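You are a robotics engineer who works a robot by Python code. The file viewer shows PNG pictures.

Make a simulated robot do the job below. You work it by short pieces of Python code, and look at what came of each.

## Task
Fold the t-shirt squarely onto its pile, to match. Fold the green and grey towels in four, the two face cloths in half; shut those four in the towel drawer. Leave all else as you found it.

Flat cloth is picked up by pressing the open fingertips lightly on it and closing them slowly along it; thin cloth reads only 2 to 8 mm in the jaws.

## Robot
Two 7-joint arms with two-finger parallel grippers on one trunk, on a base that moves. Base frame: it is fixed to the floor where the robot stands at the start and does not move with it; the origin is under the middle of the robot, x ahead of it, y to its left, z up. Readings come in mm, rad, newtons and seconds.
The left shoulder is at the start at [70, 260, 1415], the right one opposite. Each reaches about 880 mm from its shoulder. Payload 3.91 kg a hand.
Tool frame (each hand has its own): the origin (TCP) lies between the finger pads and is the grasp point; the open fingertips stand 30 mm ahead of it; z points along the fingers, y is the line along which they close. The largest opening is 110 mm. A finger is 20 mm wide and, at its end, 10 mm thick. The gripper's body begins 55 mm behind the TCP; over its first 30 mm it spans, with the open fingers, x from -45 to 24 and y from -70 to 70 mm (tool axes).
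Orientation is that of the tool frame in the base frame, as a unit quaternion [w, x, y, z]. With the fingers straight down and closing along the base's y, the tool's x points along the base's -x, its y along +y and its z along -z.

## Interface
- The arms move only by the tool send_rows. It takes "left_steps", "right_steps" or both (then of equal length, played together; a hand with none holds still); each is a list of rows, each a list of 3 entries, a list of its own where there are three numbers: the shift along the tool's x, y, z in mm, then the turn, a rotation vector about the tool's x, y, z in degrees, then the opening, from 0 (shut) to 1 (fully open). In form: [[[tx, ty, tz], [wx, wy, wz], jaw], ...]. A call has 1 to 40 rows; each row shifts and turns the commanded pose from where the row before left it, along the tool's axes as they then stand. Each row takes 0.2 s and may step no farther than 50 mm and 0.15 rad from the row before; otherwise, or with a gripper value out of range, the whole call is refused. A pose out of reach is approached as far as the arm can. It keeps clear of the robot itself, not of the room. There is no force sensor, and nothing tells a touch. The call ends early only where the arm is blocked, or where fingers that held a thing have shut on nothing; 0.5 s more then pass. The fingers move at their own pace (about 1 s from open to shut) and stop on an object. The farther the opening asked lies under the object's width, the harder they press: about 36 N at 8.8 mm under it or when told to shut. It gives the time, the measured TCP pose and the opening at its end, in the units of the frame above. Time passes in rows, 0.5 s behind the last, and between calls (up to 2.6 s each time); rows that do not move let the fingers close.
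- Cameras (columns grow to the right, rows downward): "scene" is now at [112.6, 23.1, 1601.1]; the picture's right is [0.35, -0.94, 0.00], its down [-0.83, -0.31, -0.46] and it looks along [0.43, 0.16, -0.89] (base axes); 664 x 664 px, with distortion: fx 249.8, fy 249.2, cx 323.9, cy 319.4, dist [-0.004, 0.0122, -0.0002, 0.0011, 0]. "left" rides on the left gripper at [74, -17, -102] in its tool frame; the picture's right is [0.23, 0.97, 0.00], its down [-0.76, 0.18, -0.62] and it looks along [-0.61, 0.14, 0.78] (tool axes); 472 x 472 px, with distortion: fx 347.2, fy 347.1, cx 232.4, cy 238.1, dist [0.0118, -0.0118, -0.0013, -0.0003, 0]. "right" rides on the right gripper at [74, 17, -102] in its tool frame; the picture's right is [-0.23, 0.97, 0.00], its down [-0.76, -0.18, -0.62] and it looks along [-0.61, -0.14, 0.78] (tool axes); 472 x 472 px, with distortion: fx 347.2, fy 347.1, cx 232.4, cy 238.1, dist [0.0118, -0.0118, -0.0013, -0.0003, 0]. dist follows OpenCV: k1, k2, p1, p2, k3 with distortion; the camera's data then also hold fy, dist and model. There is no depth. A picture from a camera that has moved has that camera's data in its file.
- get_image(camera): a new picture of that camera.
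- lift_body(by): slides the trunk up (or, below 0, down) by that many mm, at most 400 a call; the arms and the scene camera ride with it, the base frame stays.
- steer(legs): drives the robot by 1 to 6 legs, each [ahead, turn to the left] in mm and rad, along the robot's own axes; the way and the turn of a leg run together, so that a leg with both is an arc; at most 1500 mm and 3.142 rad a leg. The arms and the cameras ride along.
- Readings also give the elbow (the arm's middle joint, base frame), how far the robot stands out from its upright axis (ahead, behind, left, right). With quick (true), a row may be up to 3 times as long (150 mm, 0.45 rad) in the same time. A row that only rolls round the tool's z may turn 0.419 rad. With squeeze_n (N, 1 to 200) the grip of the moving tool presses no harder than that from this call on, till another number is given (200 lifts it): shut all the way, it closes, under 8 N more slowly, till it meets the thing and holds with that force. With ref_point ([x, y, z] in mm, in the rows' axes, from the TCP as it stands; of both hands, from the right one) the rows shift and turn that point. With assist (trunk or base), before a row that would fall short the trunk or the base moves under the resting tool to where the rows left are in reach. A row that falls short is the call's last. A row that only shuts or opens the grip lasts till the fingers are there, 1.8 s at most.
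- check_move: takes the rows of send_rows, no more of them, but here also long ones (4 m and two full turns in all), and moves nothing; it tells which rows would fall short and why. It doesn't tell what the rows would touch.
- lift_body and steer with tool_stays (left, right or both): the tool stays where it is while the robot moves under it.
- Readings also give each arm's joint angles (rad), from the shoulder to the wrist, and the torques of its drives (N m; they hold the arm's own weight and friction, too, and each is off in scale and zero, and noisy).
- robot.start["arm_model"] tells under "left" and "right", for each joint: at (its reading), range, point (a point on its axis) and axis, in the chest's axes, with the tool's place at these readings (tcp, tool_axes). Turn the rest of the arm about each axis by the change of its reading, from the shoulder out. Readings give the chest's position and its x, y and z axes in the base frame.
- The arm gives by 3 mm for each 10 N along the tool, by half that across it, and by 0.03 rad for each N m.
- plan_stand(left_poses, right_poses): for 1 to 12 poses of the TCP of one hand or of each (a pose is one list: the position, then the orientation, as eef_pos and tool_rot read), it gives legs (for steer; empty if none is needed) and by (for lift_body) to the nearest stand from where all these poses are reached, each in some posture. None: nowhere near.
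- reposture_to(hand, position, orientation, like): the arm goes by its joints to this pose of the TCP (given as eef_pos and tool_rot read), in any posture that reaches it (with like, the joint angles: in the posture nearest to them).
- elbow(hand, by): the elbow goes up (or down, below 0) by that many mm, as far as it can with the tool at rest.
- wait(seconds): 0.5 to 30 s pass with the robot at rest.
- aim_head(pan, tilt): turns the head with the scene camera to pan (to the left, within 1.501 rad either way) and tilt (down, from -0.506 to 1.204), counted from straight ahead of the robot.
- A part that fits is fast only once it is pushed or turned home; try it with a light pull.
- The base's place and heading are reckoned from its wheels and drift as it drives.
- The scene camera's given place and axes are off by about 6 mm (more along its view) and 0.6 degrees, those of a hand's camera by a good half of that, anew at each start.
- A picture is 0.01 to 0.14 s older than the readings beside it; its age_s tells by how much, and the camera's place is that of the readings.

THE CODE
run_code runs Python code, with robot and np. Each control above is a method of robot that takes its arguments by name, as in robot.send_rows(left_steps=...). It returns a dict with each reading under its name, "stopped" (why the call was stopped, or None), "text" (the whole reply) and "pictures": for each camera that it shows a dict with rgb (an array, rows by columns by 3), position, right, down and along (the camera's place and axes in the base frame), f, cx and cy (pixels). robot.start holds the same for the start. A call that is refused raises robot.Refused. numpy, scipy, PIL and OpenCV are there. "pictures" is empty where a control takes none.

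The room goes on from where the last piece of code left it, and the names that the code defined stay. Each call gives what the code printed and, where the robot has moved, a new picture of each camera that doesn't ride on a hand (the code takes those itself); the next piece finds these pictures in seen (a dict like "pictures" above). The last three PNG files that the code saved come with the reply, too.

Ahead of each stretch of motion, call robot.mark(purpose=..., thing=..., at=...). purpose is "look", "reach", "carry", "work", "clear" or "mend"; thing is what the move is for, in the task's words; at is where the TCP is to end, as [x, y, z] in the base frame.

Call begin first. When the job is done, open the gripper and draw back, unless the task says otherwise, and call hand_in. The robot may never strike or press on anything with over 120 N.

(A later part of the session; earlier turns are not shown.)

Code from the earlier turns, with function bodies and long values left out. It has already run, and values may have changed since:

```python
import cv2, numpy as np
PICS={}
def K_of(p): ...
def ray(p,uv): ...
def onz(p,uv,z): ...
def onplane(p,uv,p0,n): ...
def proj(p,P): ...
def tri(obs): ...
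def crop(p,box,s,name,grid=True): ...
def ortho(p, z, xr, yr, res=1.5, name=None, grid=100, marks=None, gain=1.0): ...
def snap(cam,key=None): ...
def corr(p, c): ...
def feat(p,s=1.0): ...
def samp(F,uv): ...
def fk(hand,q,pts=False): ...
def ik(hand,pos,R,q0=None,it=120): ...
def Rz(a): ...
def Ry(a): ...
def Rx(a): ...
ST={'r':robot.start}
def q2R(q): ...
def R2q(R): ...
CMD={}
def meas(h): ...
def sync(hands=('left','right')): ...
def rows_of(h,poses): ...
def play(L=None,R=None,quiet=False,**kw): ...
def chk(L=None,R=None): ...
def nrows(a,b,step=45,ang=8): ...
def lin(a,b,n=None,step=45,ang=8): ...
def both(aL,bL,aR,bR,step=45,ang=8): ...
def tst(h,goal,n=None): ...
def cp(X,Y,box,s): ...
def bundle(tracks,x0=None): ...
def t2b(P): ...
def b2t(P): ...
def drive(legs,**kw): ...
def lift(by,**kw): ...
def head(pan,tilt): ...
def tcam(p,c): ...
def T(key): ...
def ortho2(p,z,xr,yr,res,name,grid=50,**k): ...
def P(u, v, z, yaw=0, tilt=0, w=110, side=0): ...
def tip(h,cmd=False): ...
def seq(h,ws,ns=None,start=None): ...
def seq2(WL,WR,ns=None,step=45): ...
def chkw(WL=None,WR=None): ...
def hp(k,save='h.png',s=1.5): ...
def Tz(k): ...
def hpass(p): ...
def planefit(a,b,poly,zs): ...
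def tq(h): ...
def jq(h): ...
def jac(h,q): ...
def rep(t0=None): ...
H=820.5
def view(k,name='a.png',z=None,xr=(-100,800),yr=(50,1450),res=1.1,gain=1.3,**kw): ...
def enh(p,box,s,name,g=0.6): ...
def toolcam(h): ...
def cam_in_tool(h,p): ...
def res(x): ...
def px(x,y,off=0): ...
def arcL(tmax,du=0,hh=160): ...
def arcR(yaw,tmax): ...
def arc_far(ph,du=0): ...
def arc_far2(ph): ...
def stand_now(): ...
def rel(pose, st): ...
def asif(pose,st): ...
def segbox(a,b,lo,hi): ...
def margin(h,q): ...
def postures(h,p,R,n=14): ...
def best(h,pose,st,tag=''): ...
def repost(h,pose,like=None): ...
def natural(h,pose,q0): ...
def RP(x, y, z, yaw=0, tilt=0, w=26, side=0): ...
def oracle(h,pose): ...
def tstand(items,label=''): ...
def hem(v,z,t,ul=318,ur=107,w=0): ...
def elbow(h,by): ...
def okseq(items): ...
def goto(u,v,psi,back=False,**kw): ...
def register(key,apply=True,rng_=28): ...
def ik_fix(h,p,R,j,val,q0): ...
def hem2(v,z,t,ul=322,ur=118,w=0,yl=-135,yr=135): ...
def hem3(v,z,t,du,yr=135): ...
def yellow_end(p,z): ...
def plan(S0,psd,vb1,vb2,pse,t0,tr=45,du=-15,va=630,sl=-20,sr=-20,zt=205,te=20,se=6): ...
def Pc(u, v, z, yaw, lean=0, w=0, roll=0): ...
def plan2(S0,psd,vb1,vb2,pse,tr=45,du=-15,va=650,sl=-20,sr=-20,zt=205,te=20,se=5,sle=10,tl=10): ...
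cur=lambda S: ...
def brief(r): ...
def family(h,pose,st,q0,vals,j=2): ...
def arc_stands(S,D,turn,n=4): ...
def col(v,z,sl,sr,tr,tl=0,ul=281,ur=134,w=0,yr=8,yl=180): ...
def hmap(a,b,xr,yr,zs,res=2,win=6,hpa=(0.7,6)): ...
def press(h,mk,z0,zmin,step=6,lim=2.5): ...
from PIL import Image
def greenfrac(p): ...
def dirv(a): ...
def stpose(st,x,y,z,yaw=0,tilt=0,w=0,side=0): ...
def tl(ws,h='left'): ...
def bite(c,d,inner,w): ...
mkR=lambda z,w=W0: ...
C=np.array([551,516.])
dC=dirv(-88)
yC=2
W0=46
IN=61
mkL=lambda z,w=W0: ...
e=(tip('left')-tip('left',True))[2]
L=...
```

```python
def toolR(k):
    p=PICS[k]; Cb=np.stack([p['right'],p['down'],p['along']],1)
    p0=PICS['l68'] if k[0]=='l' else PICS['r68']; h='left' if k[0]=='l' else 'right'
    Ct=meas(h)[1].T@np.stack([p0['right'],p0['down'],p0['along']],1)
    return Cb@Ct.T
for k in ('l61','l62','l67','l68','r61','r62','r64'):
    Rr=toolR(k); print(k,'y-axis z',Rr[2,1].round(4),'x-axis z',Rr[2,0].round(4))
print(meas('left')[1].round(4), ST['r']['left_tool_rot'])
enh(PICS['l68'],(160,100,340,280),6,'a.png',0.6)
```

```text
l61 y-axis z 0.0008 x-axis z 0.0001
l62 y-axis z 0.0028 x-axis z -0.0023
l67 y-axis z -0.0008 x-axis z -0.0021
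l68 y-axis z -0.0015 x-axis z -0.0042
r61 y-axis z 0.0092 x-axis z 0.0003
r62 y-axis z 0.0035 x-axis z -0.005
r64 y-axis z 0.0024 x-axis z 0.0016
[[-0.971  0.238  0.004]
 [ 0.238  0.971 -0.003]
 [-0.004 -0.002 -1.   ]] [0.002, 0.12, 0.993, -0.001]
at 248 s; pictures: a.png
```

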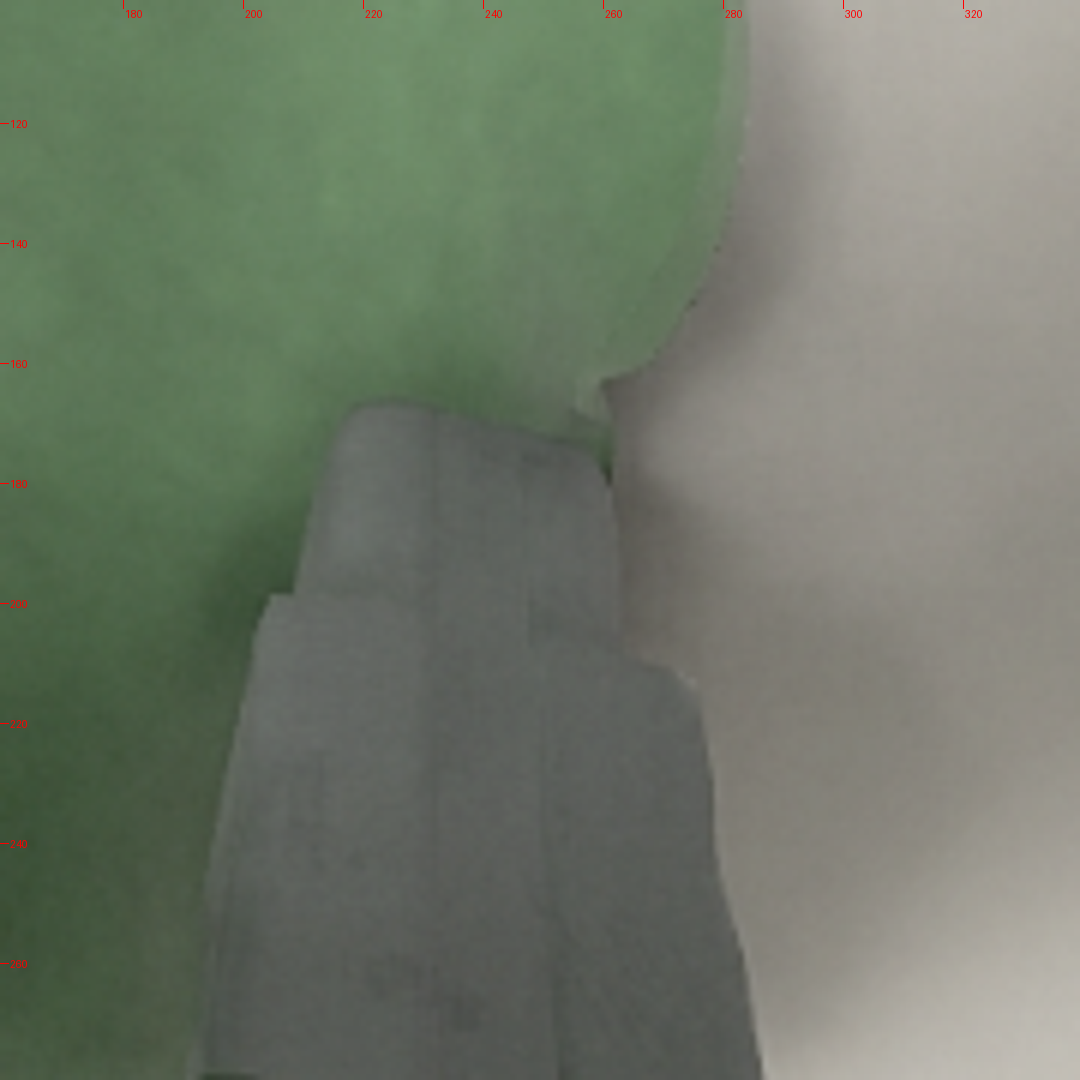

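```python
L=seq('left',[P(553,455,H+14,yC,0,0),P(553,468,H+32,yC,0,64)],[1,3])
play(L,None,quiet=True); hp('69')
ortho(T('l69'),H+4,(480,640),(380,540),res=0.2,name='b.png',grid=10,gain=1.3)
```

```text
at 249 s; pictures: scene, h.png, b.png
```

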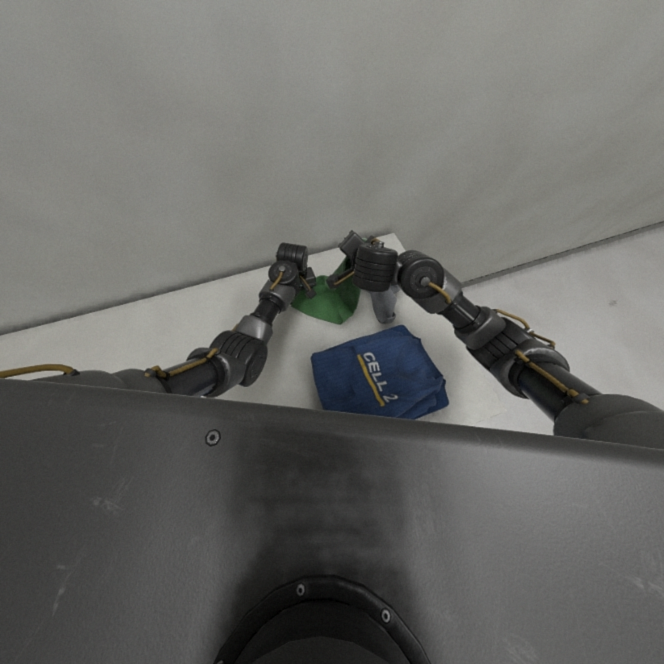

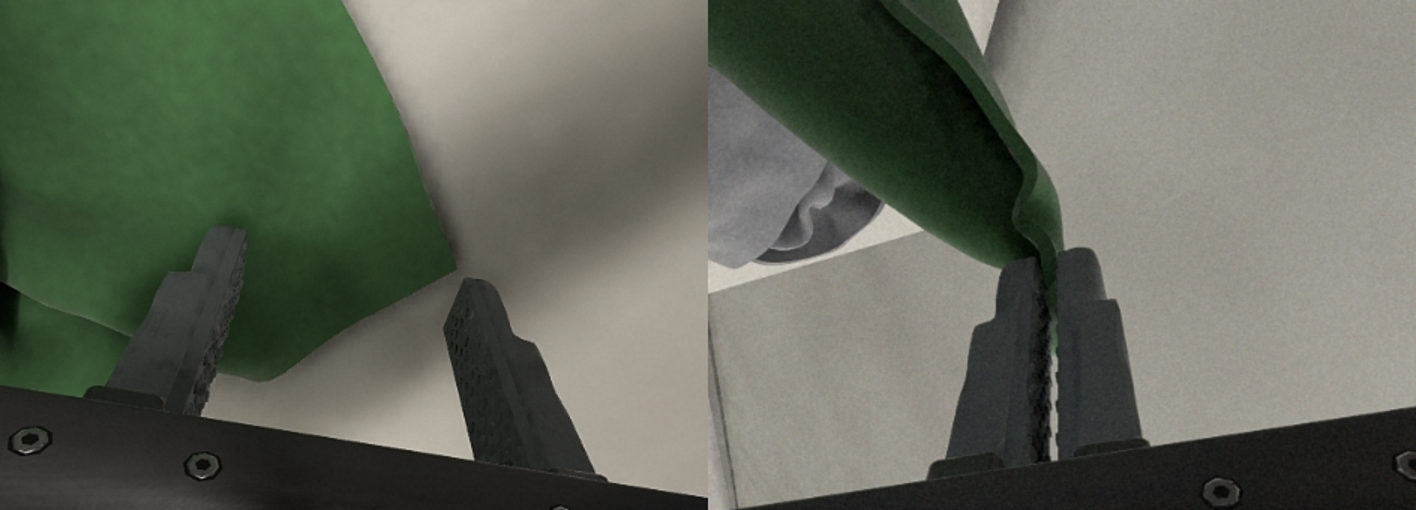

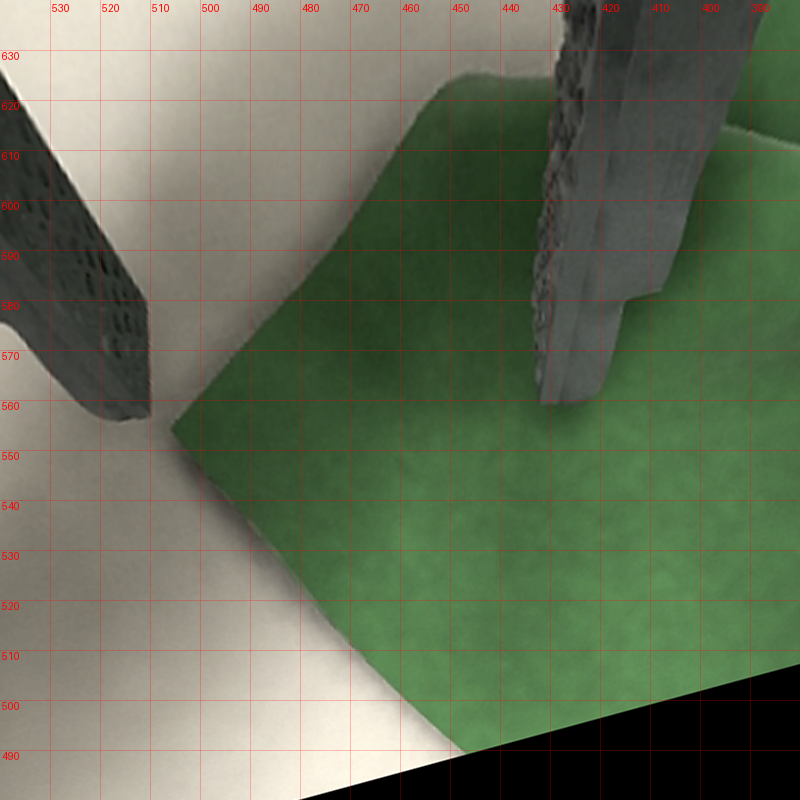

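```python
C=np.array([554,506.]); dC=dirv(-98); yC=-8; W0=70; IN=80
mkL=lambda z,w=W0:P(*bite(C,dC,IN,w),z,yC,0,w)
ws=(63,56,49,42,35,28,21,14,7,0,0,0)
L=seq('left',[mkL(H+16),mkL(H+1.2)],[2,2]); L2=seq('left',[mkL(H+1.2,w) for w in ws],[1]*len(ws),start=L[-1])
if 'short' not in chk(L+L2,None)['text']:
    play(L,None,quiet=True); rep(); hp('70',None); print(meas('left')[1][2])
    e=(tip('left')-tip('left',True))[2]
    if e<3.4:
        play(L2,None,quiet=True); rep()
    hp('71',None)
    Image.fromarray(np.hstack([PICS['l70']['rgb'][:340],PICS['l71']['rgb'][:340]])).resize((1416,510),Image.BICUBIC).save('h.png')
```

```text
every row is in reach
left cmd [547.7 461.4 821.7] err [ 0.7 -1.6  2.3] w 69.5 tq [17.42 -4.26 -0.09  5.59  0.01 -0.26 -0.03]
right cmd [ 503.6  305.4 1102.5] err [-0.8  0.4  0.1] w 4.7 tq [23.59 -1.68  7.2   5.88  0.93  0.1  -0.01]
[-0.004 -0.001 -1.   ]
left cmd [542.9 426.8 821.7] err [ 0.9 -1.2  2.2] w 5.0 tq [18.74 -6.15 -0.02  5.02 -0.01  0.01  0.02]
right cmd [ 503.6  305.4 1102.5] err [-0.6  0.2  0.1] w 4.7 tq [22.86 -2.07  7.25  5.99  0.84  0.11 -0.01]
at 254 s; pictures: scene, h.png
```

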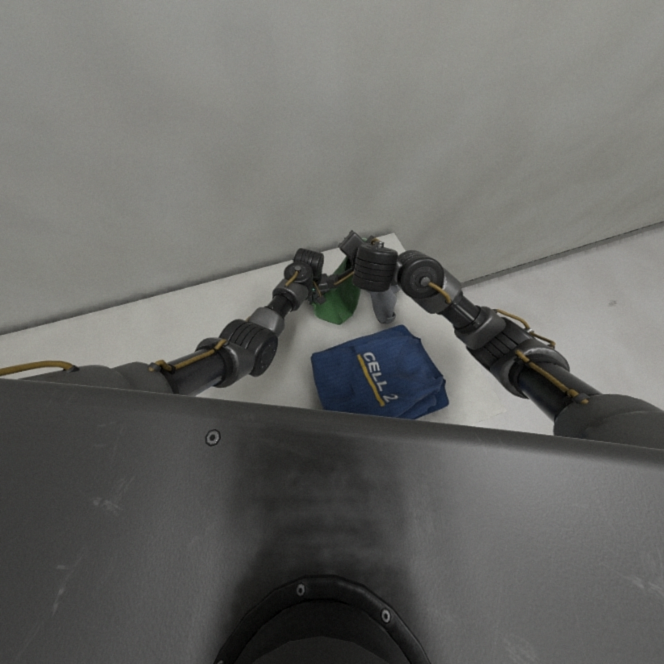

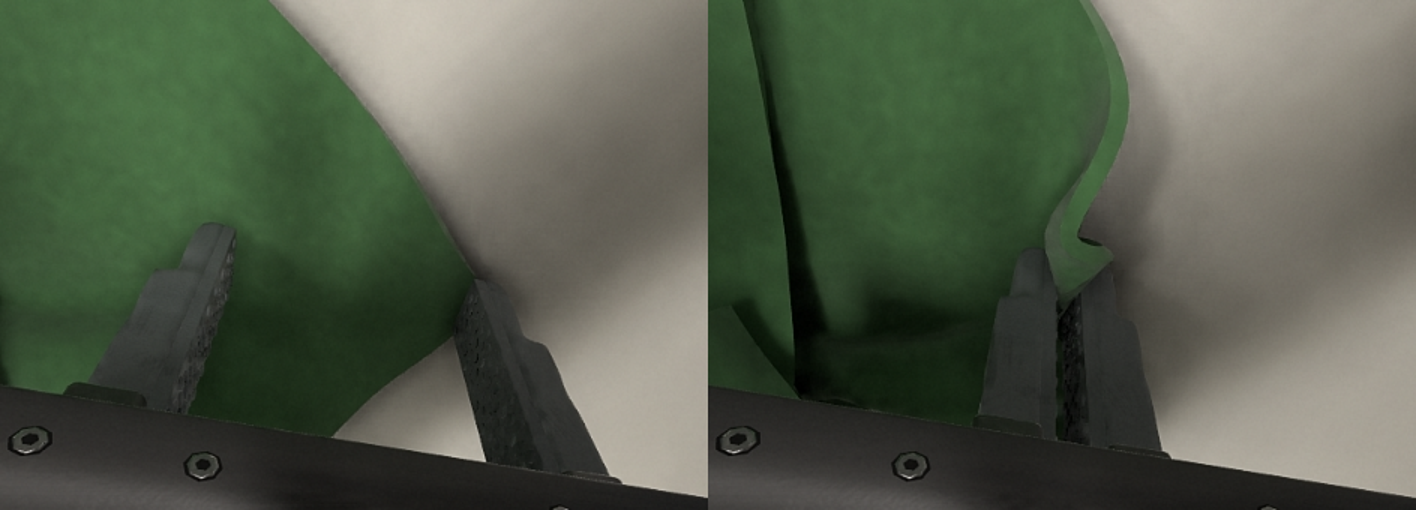

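```python
st=stand_now()
print([rel(CMD[h],st)[0].round() for h in ('left','right')])
WL=[RP(570,110,H+40,16,3,0),RP(565,190,H+140,30,25,0),RP(560,280,H+270,45,45,0),RP(560,310,H+380,45,58,0)]
WR=[RP(590,-30,H+290,-55,50,0),RP(585,-45,H+310,-85,48,0),RP(575,-65,H+345,-115,48,0),RP(565,-85,H+380,-135,52,0)]
L,R=seq2(WL,WR,step=40); print(len(L))
t=chk(L,R)['text']
if 'short' not in t:
    robot.mark(purpose='carry',thing='green towel',at=[float(x) for x in WL[-1][0]])
    play(L,R); hp('72'); PICS['s72']=snap('scene'); enh(PICS['s72'],(160,150,460,400),4,'a.png',0.7)
```

```text
[array([ 573.,  103., -563.]), array([ 564.,  -28., -294.])]
14
right hand would fall short: row 14 (row 14: joint 7 at its end (1 is at the shoulder); short by 3.0 mm and 0.035 rad; another posture of the arm reaches the last pose; with assist the robot looks for a place from which the rows are in reach)
at 254 s; pictures: scene
```

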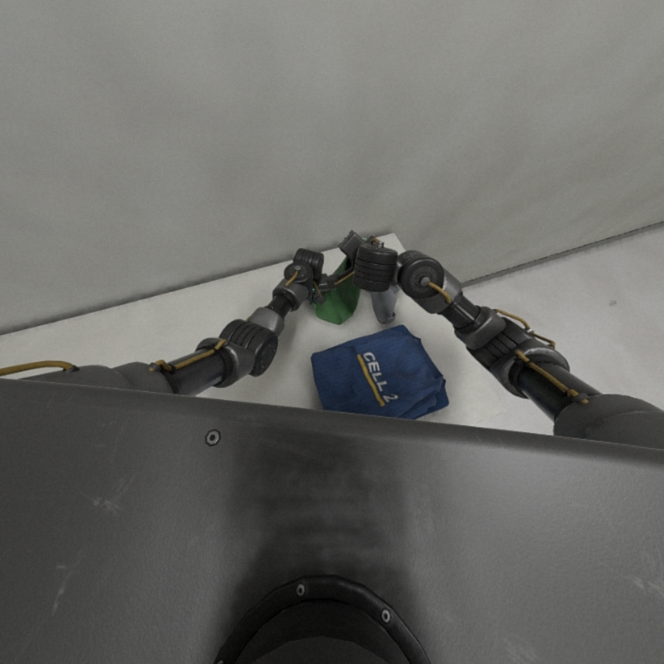

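```python
WR=[RP(590,-30,H+290,-55,50,0),RP(585,-45,H+310,-80,48,0),RP(575,-65,H+345,-105,48,0),RP(565,-85,H+380,-122,52,0)]
L,R=seq2(WL,WR,step=40); print(len(L))
t=chk(L,R)['text']
if 'short' not in t:
    robot.mark(purpose='carry',thing='green towel',at=[float(x) for x in WL[-1][0]])
    play(L,R); hp('72'); PICS['s72']=snap('scene'); enh(PICS['s72'],(160,150,460,400),4,'a.png',0.7)
```

```text
14
every row is in reach
t=257.0 stopped=None
 left: pos [955.1, -683.5, 1216.3] err [-0.3, -1.0, -0.1] w 5.0 elbow [674.0, -513.0, 1063.0] q [0.305, -0.017, 0.073, 2.363, 0.41, -1.665, 0.307]
 right: pos [704.8, -988.8, 1218.6] err [-0.8, -0.3, -0.4] w 4.7 elbow [388.0, -1051.0, 1162.0] q [0.775, 0.279, -0.981, 2.19, 0.134, -1.888, 3.007]
 base [347.1, -574.0, -0.702] chest z 1414.7 out [580.0, 280.0, 360.0, 420.0]
 ** left joints allow a turn about the tool's z of : [3.316, -2.618]
 ** right joints allow a turn about the tool's z of : [0.0, -2.618]
at 258 s; pictures: scene, h.png, a.png
```

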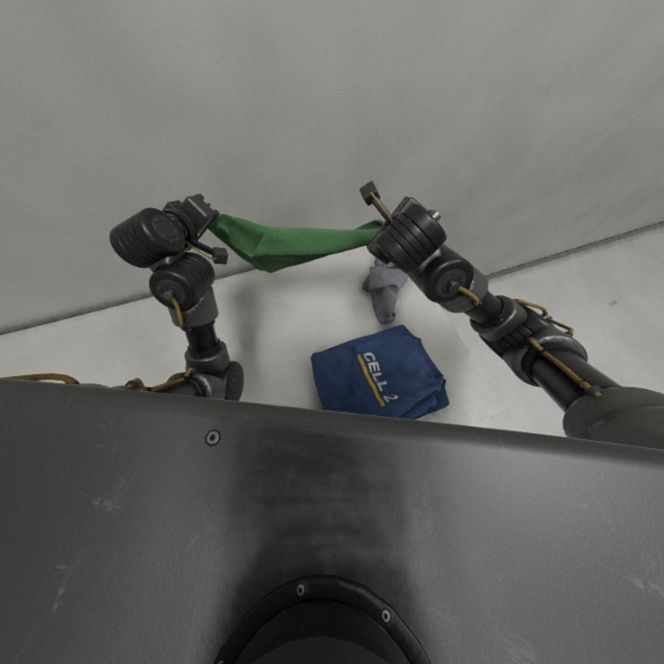

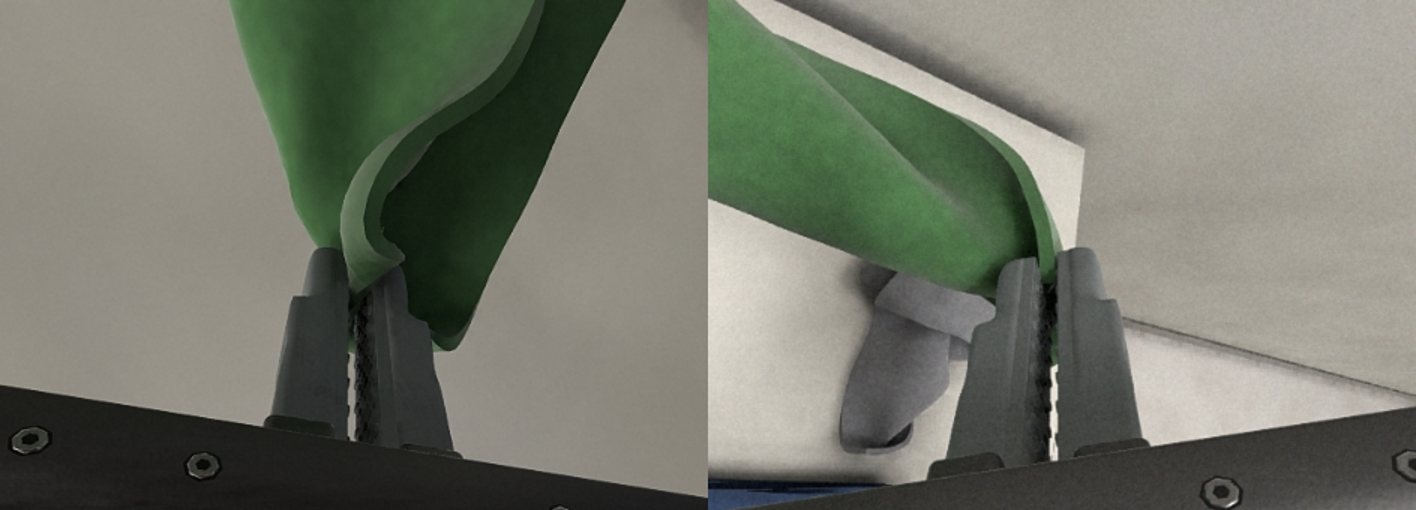

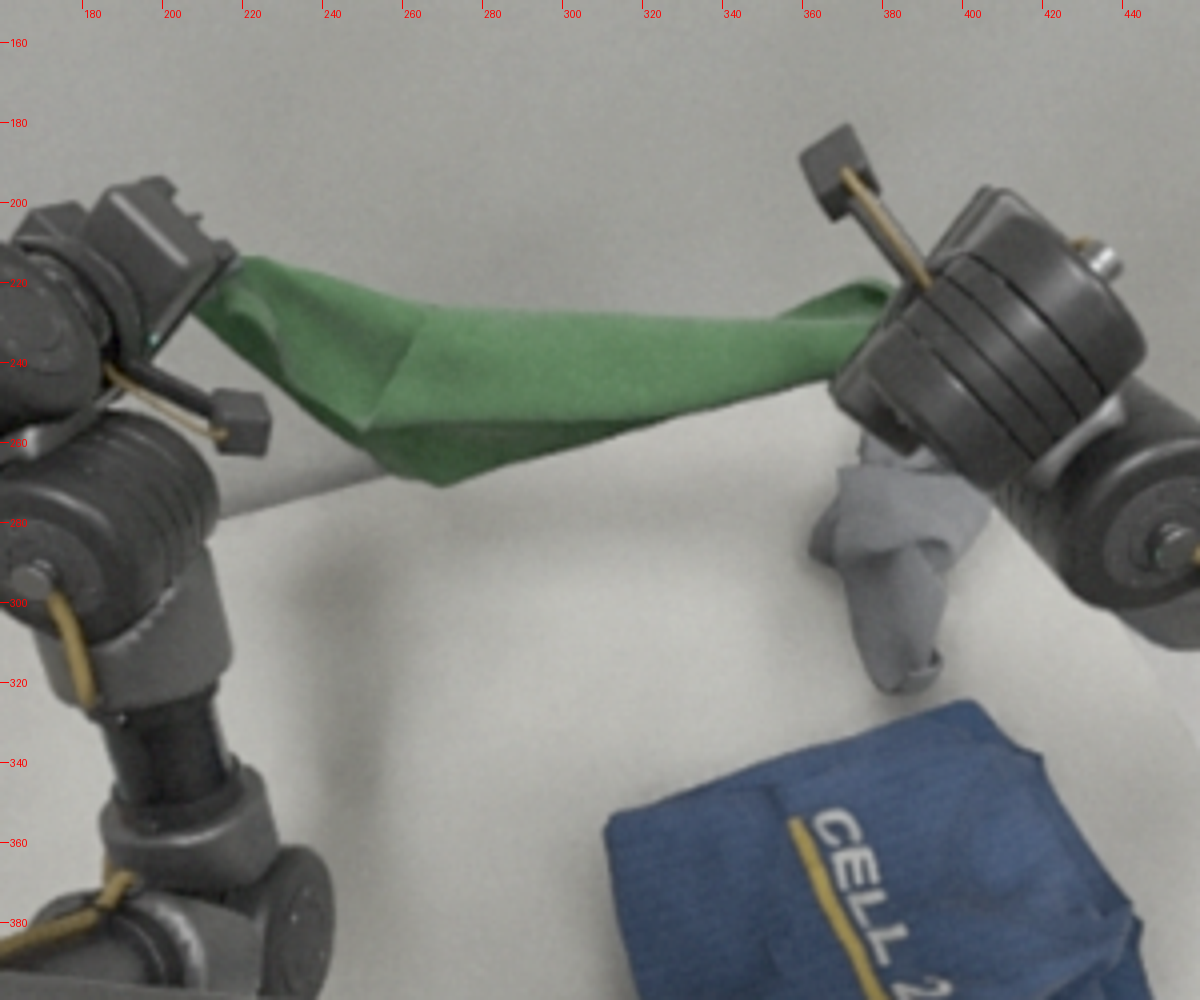

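```python
def ray_(p,uv): return ray(p,uv)[0]
p=T('s72'); a=tip('left'); b=tip('right'); print(a,b,np.linalg.norm(a-b))
e=(b-a)/np.linalg.norm(b-a); n=np.cross(e,[0,0,1]); 
for uv in [(270,270),(251,256),(265,226),(320,229),(320,255),(365,243),(377,220),(222,214)]:
    d=ray_(p,uv); t=((a-p['position'])@n)/(d@n); X=p['position']+t*d; print(uv,X.round(),round((X-a)@e),round(X[2]-a[2]))
enh(PICS['s72'],(190,190,400,290),6.5,'a.png',0.8)
Image.fromarray(np.hstack([PICS['l72']['rgb'],PICS['r72']['rgb']])).save('h.png')
```

```text
[ 616.582  619.927 1200.398] [ 457.916  258.614 1200.118] 394.6163498702547
(270, 270) [ 581.  539. 1007.] 89 -193
(251, 256) [ 598.  577. 1065.] 47 -136
(265, 226) [ 572.  518. 1176.] 111 -24
(320, 229) [ 519.  398. 1177.] 242 -24
(320, 255) [ 520.  400. 1087.] 240 -113
(365, 243) [ 475.  298. 1141.] 352 -60
(377, 220) [ 468.  283. 1211.] 368 11
(222, 214) [ 609.  604. 1204.] 18 4
at 258 s; pictures: a.png, h.png
```

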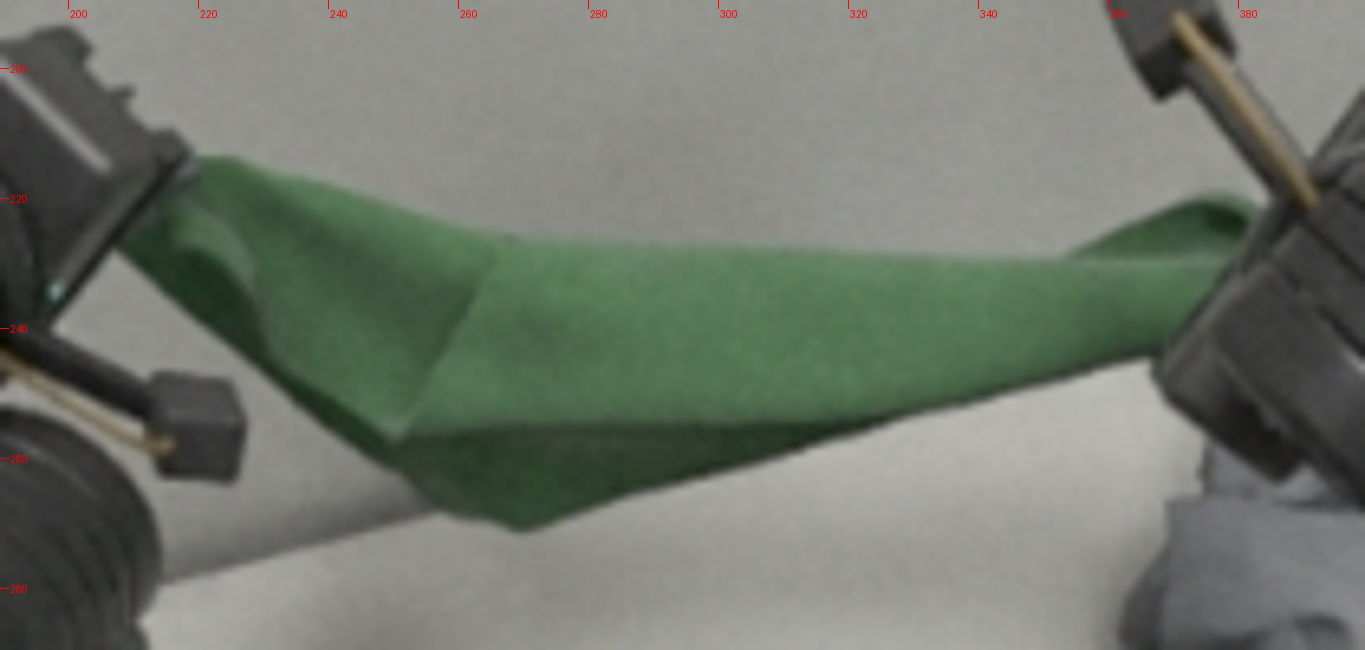

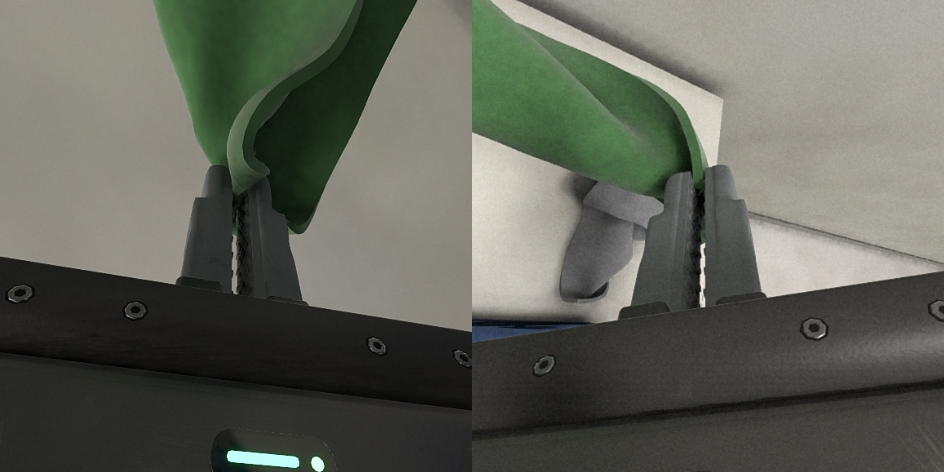

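```python
REL72=[rel(meas(h),stand_now()) for h in ('left','right')]
robot.mark(purpose='carry',thing='green towel',at=[float(x) for x in t2b([350,1050,H+380])])
drive([[-210,float(np.radians(114))],[480,0],[0,float(np.radians(-90))]])
PICS['s73']=snap('scene'); register('s73'); print(stand_now()); rep()
enh(PICS['s73'],(170,170,420,340),5,'a.png',0.8)
```

```text
t=269.0 stopped=None
 left: pos [928.6, -22.8, 1215.9] err [0.0, 0.0, 0.0] w 4.7 elbow [603.0, 20.0, 1063.0] q [0.305, -0.017, 0.075, 2.363, 0.412, -1.667, 0.307]
 right: pos [823.1, -402.9, 1218.4] err [0.0, 0.0, 0.0] w 4.7 elbow [559.0, -588.0, 1163.0] q [0.778, 0.278, -0.984, 2.187, 0.129, -1.894, 3.019]
 base [326.0, -167.6, -0.291] chest z 1414.7 out [580.0, 280.0, 360.0, 420.0]
 ** cut short : leg 1
 base in table frame [-153.  954.] -0.8
register [-7.03 -6.16 -0.11] {'far': (17, -0.3), 'right': (14, -0.0), 'left': (0, 0.0)}
(np.float64(-159.79982333066076), np.float64(949.1600964538128), np.float64(-0.8792065105789142), 1414.7)
left cmd [ 406.1 1252.2 1200. ] err [0. 0. 0.] w 4.7 tq [14.29  1.03 -0.35  4.68 -0.38  0.57  0.  ]
right cmd [ 406.2  857.6 1199.9] err [0. 0. 0.] w 4.7 tq [23.17 -1.11  7.26  4.18  0.42  0.33  0.04]
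at 269 s; pictures: scene, a.png
```

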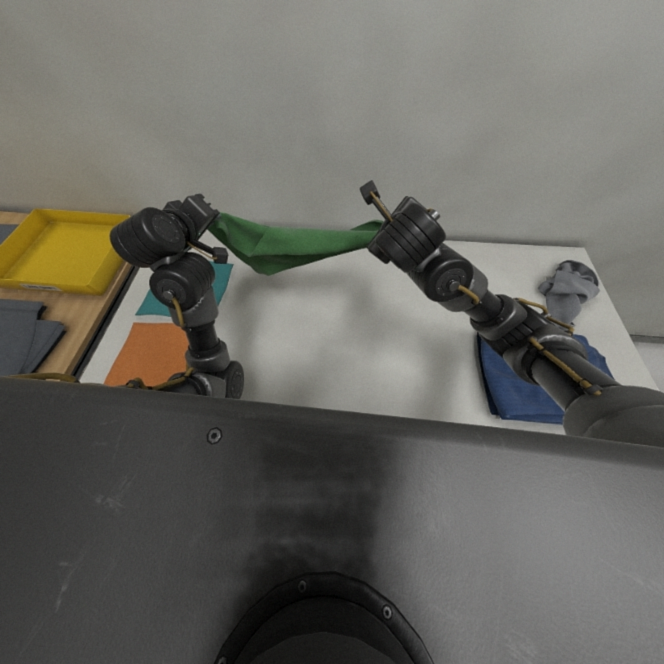

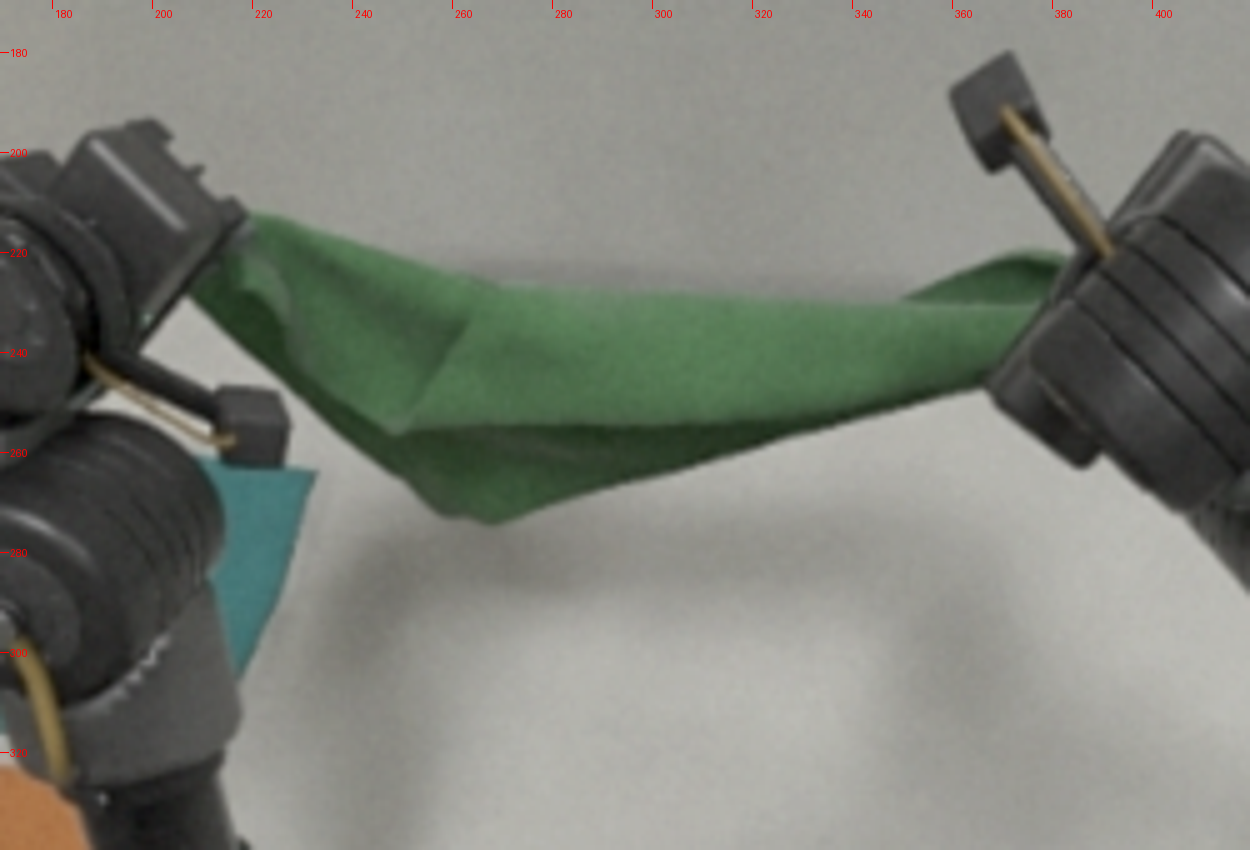

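```python
print(ST['r']['text'][-400:])
WL=[RP(510,205,H+300,45,48,0)];WR=[RP(515,-205,H+300,-122,42,0)]
L,R=seq2(WL,WR,step=35); print(len(L))
t=chk(L,R)['text']
if 'short' not in t:
    play(L,R); hp('74'); PICS['s74']=snap('scene'); enh(PICS['s74'],(210,200,460,370),5,'a.png',0.8)
```

```text
oint torques: [23.17, -1.11, 7.26, 4.18, 0.42, 0.33, 0.04]
right_elbow: [559.0, -588.0, 1163.0]
trunk travel left (down, up): [-925.0, 15.0]
robot x, y, heading: [326.0, -167.6, -0.291]
stands out: [580.0, 280.0, 360.0, 420.0]
chest position: [326.3, -165.5, 1414.7]
chest axes: [[0.9593, -0.2824, -0.0003], [0.2824, 0.9593, -0.0001], [0.0003, 0.0, 1.0]]
head pan, tilt: [0.098, 1.1]
cut short: leg 1
5
every row is in reach
t=271.8 stopped=None
 left: pos [850.8, -111.7, 1141.6] err [-1.2, -0.6, 1.0] w 5.0 elbow [565.0, 84.0, 1049.0] q [0.157, 0.143, -0.243, 2.384, -0.286, -1.698, 1.346]
 right: pos [739.9, -507.3, 1143.3] err [-1.4, -1.3, 0.5] w 4.7 elbow [427.0, -628.0, 1106.0] q [0.405, 0.475, -0.728, 2.354, 0.438, -1.824, 2.543]
 base [326.0, -167.6, -0.291] chest z 1414.7 out [520.0, 280.0, 370.0, 490.0]
 ** left joints allow a turn about the tool's z of : [4.363, -1.571]
 ** right joints allow a turn about the tool's z of : [0.349, -2.443]
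at 273 s; pictures: scene, h.png, a.png
```

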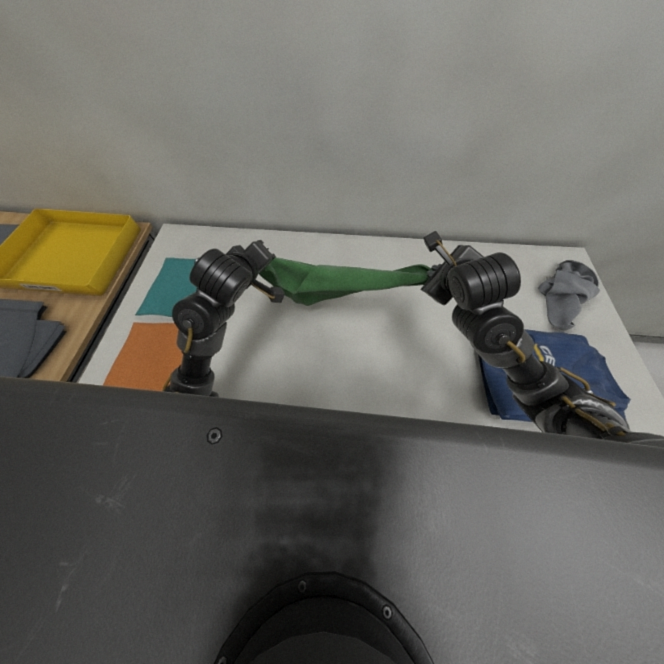

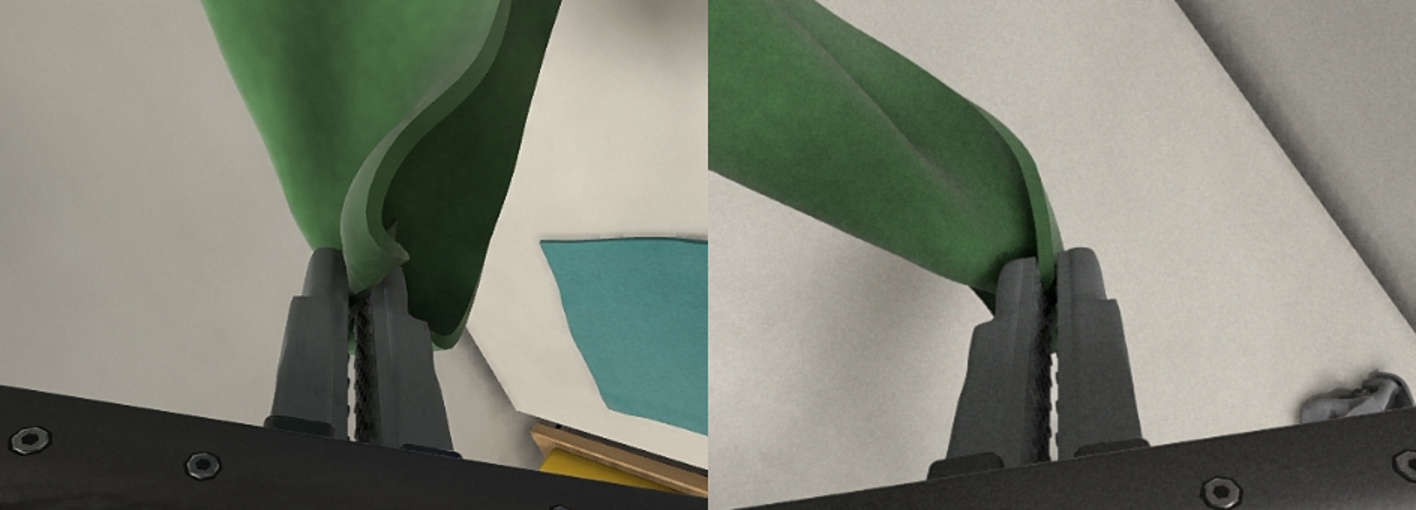

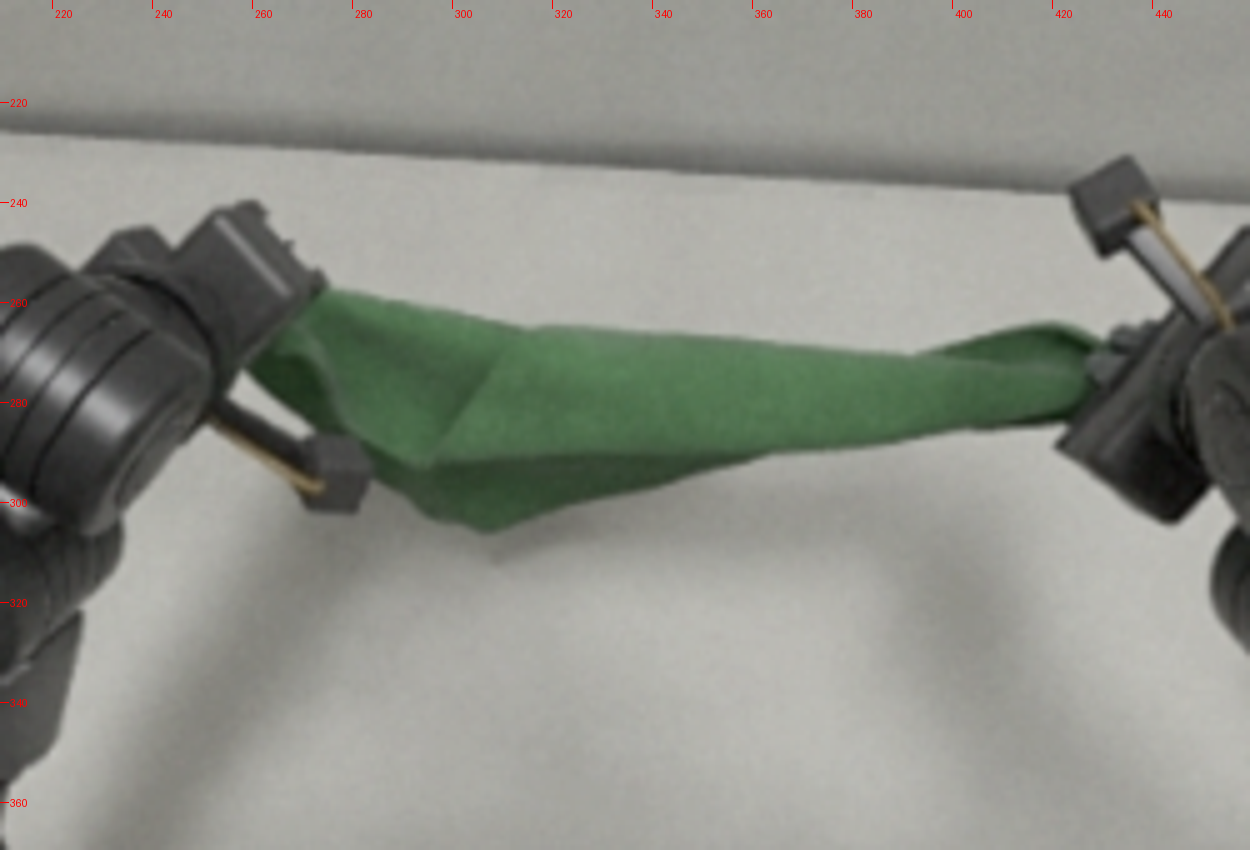

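```python
p1=dict(T('s73')); p2=T('s74')
d=tip('left')-np.array([406.1,1252.2,1200.]); print(d, tip('left'),tip('right'))
p1['position']=p1['position']+d
for u1,u2 in [((268,274),(307.5,305.5)),((258,272),(296,302.5)),((248.5,256),(295,291.5)),((266,229),(313,265.5))]:
    X,r=tri([(p1,u1),(p2,u2)]); print(X.round(),(X-tip('left')).round(),r)
Image.fromarray(np.hstack([PICS['l74']['rgb'],PICS['r74']['rgb']])).resize((1416,708)).save('h.png')
```

```text
[ -53.885 -106.877  -78.526] [ 352.215 1145.323 1121.474] [ 350.975  734.48  1120.982]
[ 314. 1045.  965.] [ -38. -100. -156.] [[0.9, -1.1], [-0.8, 1.0]]
[ 337. 1085.  940.] [ -15.  -61. -181.] [[0.7, -0.9], [-0.7, 0.8]]
[ 302. 1071. 1054.] [-51. -74. -68.] [[1.4, -1.9], [-1.3, 1.7]]
[ 358. 1029. 1092.] [   5. -116.  -30.] [[1.8, -2.6], [-1.8, 2.4]]
at 273 s; pictures: h.png
```

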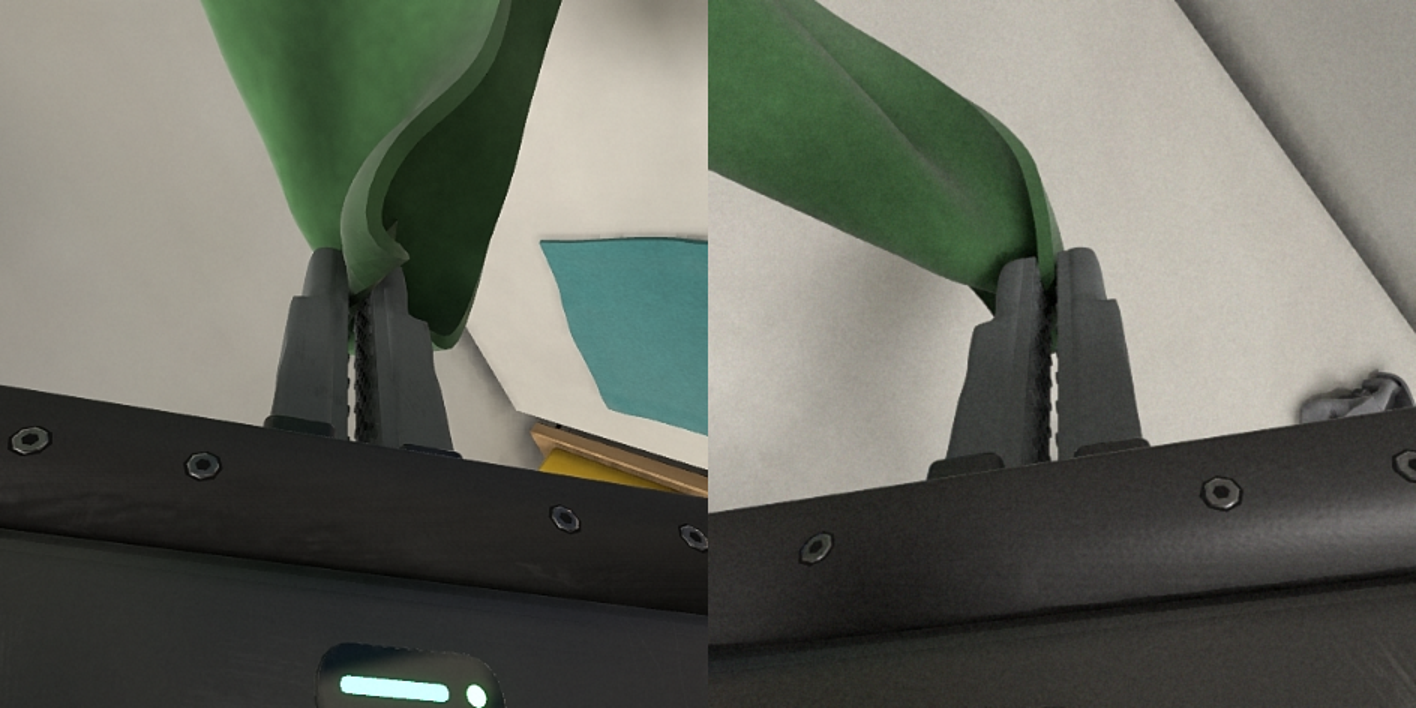

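```python
robot.mark(purpose='work',thing='green towel',at=[float(x) for x in RP(520,222,H+320)[0]])
WL=[RP(520,222,H+320,55,45,0,side=-10)];WR=[RP(520,-222,H+320,-130,42,0,side=0)]
L,R=seq2(WL,WR,[4]); print(len(L))
t=chk(L,R)['text']
if 'short' not in t:
    play(L,R); hp('75'); PICS['s75']=snap('scene'); enh(PICS['s75'],(210,200,460,370),5,'a.png',0.8); rep()
```

```text
4
every row is in reach
t=274.0 stopped=None
 left: pos [867.5, -94.1, 1161.8] err [-1.8, -1.0, 0.4] w 4.7 elbow [558.0, -7.0, 1054.0] q [0.208, -0.112, -0.026, 2.377, 0.271, -1.819, 0.649]
 right: pos [739.9, -524.5, 1163.7] err [-1.3, -0.8, 0.9] w 4.7 elbow [433.0, -631.0, 1111.0] q [0.424, 0.476, -0.674, 2.374, 0.529, -1.869, 2.552]
 base [326.0, -167.6, -0.291] chest z 1415.0 out [530.0, 280.0, 320.0, 500.0]
 ** left joints allow a turn about the tool's z of : [0.524, -0.873]
 ** right joints allow a turn about the tool's z of : [0.349, -2.443]
left cmd [ 363.5 1163.2 1140.5] err [-1.6 -1.3  0.3] w 4.7 tq [12.84 -0.77 -0.38  4.89 -0.07  0.65  0.11]
right cmd [ 356.7  719.2 1140.5] err [-1. -1.  1.] w 4.7 tq [17.88  3.08  5.72  4.79  0.04  0.51  0.03]
at 275 s; pictures: scene, h.png, a.png
```

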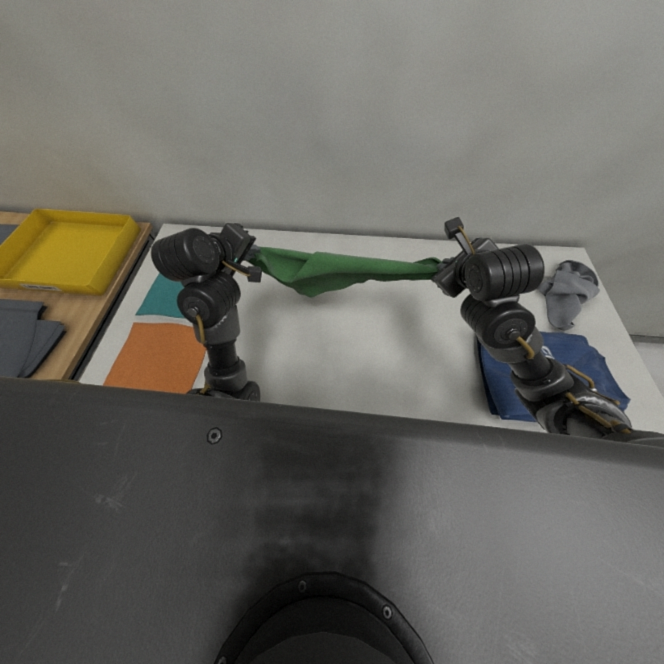

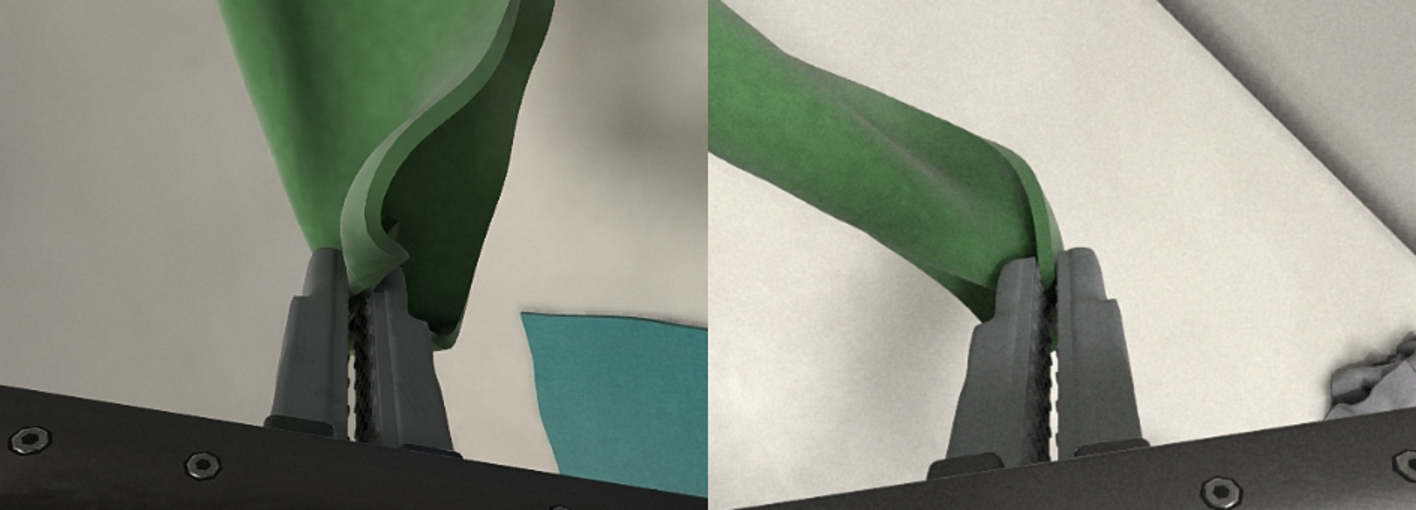

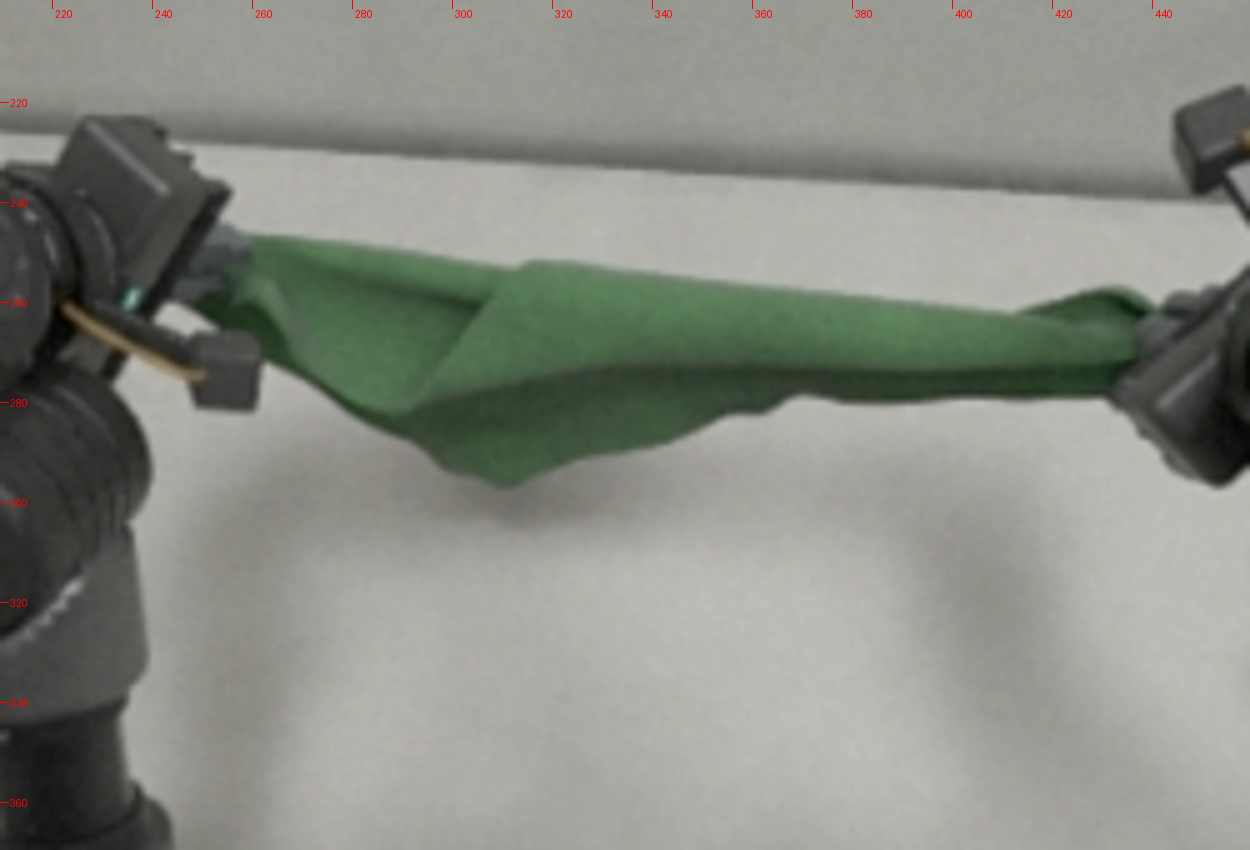

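```python
WL=[RP(500,245,H+285,55,42,0,side=-8),RP(575,265,H+195,55,35,0,side=-5),RP(650,280,H+105,50,28,0),RP(675,285,H+25,45,22,0)]
WR=[RP(500,-190,H+285,-130,40,0),RP(570,-170,H+200,-130,32,0),RP(635,-155,H+120,-130,28,0),RP(650,-150,H+60,-130,25,0)]
L,R=seq2(WL,WR,step=30); print(len(L))
t=chk(L,R)['text']
if 'short' not in t:
    robot.mark(purpose='mend',thing='green towel',at=[float(x) for x in WL[-1][0]])
    play(L,R); hp('76'); view('76','a.png',xr=(150,700),yr=(650,1400),res=0.6)
```

```text
13
every row is in reach
t=278.7 stopped=None
 left: pos [1043.1, -84.8, 872.6] err [-0.5, 0.2, -0.7] w 5.0 elbow [674.0, -18.0, 1108.0] q [0.546, -0.068, 0.176, 0.951, 0.195, -1.093, 0.447]
 right: pos [893.7, -495.0, 907.9] err [0.2, -0.9, 0.2] w 4.7 elbow [511.0, -435.0, 1087.0] q [0.431, -0.124, -0.223, 1.203, 0.356, -1.203, 2.161]
 base [326.0, -167.6, -0.291] chest z 1415.0 out [700.0, 280.0, 340.0, 320.0]
 ** left joints allow a turn about the tool's z of : [6.283, -4.887]
 ** right joints allow a turn about the tool's z of : [0.349, -6.283]
at 279 s; pictures: scene, h.png, a.png
```

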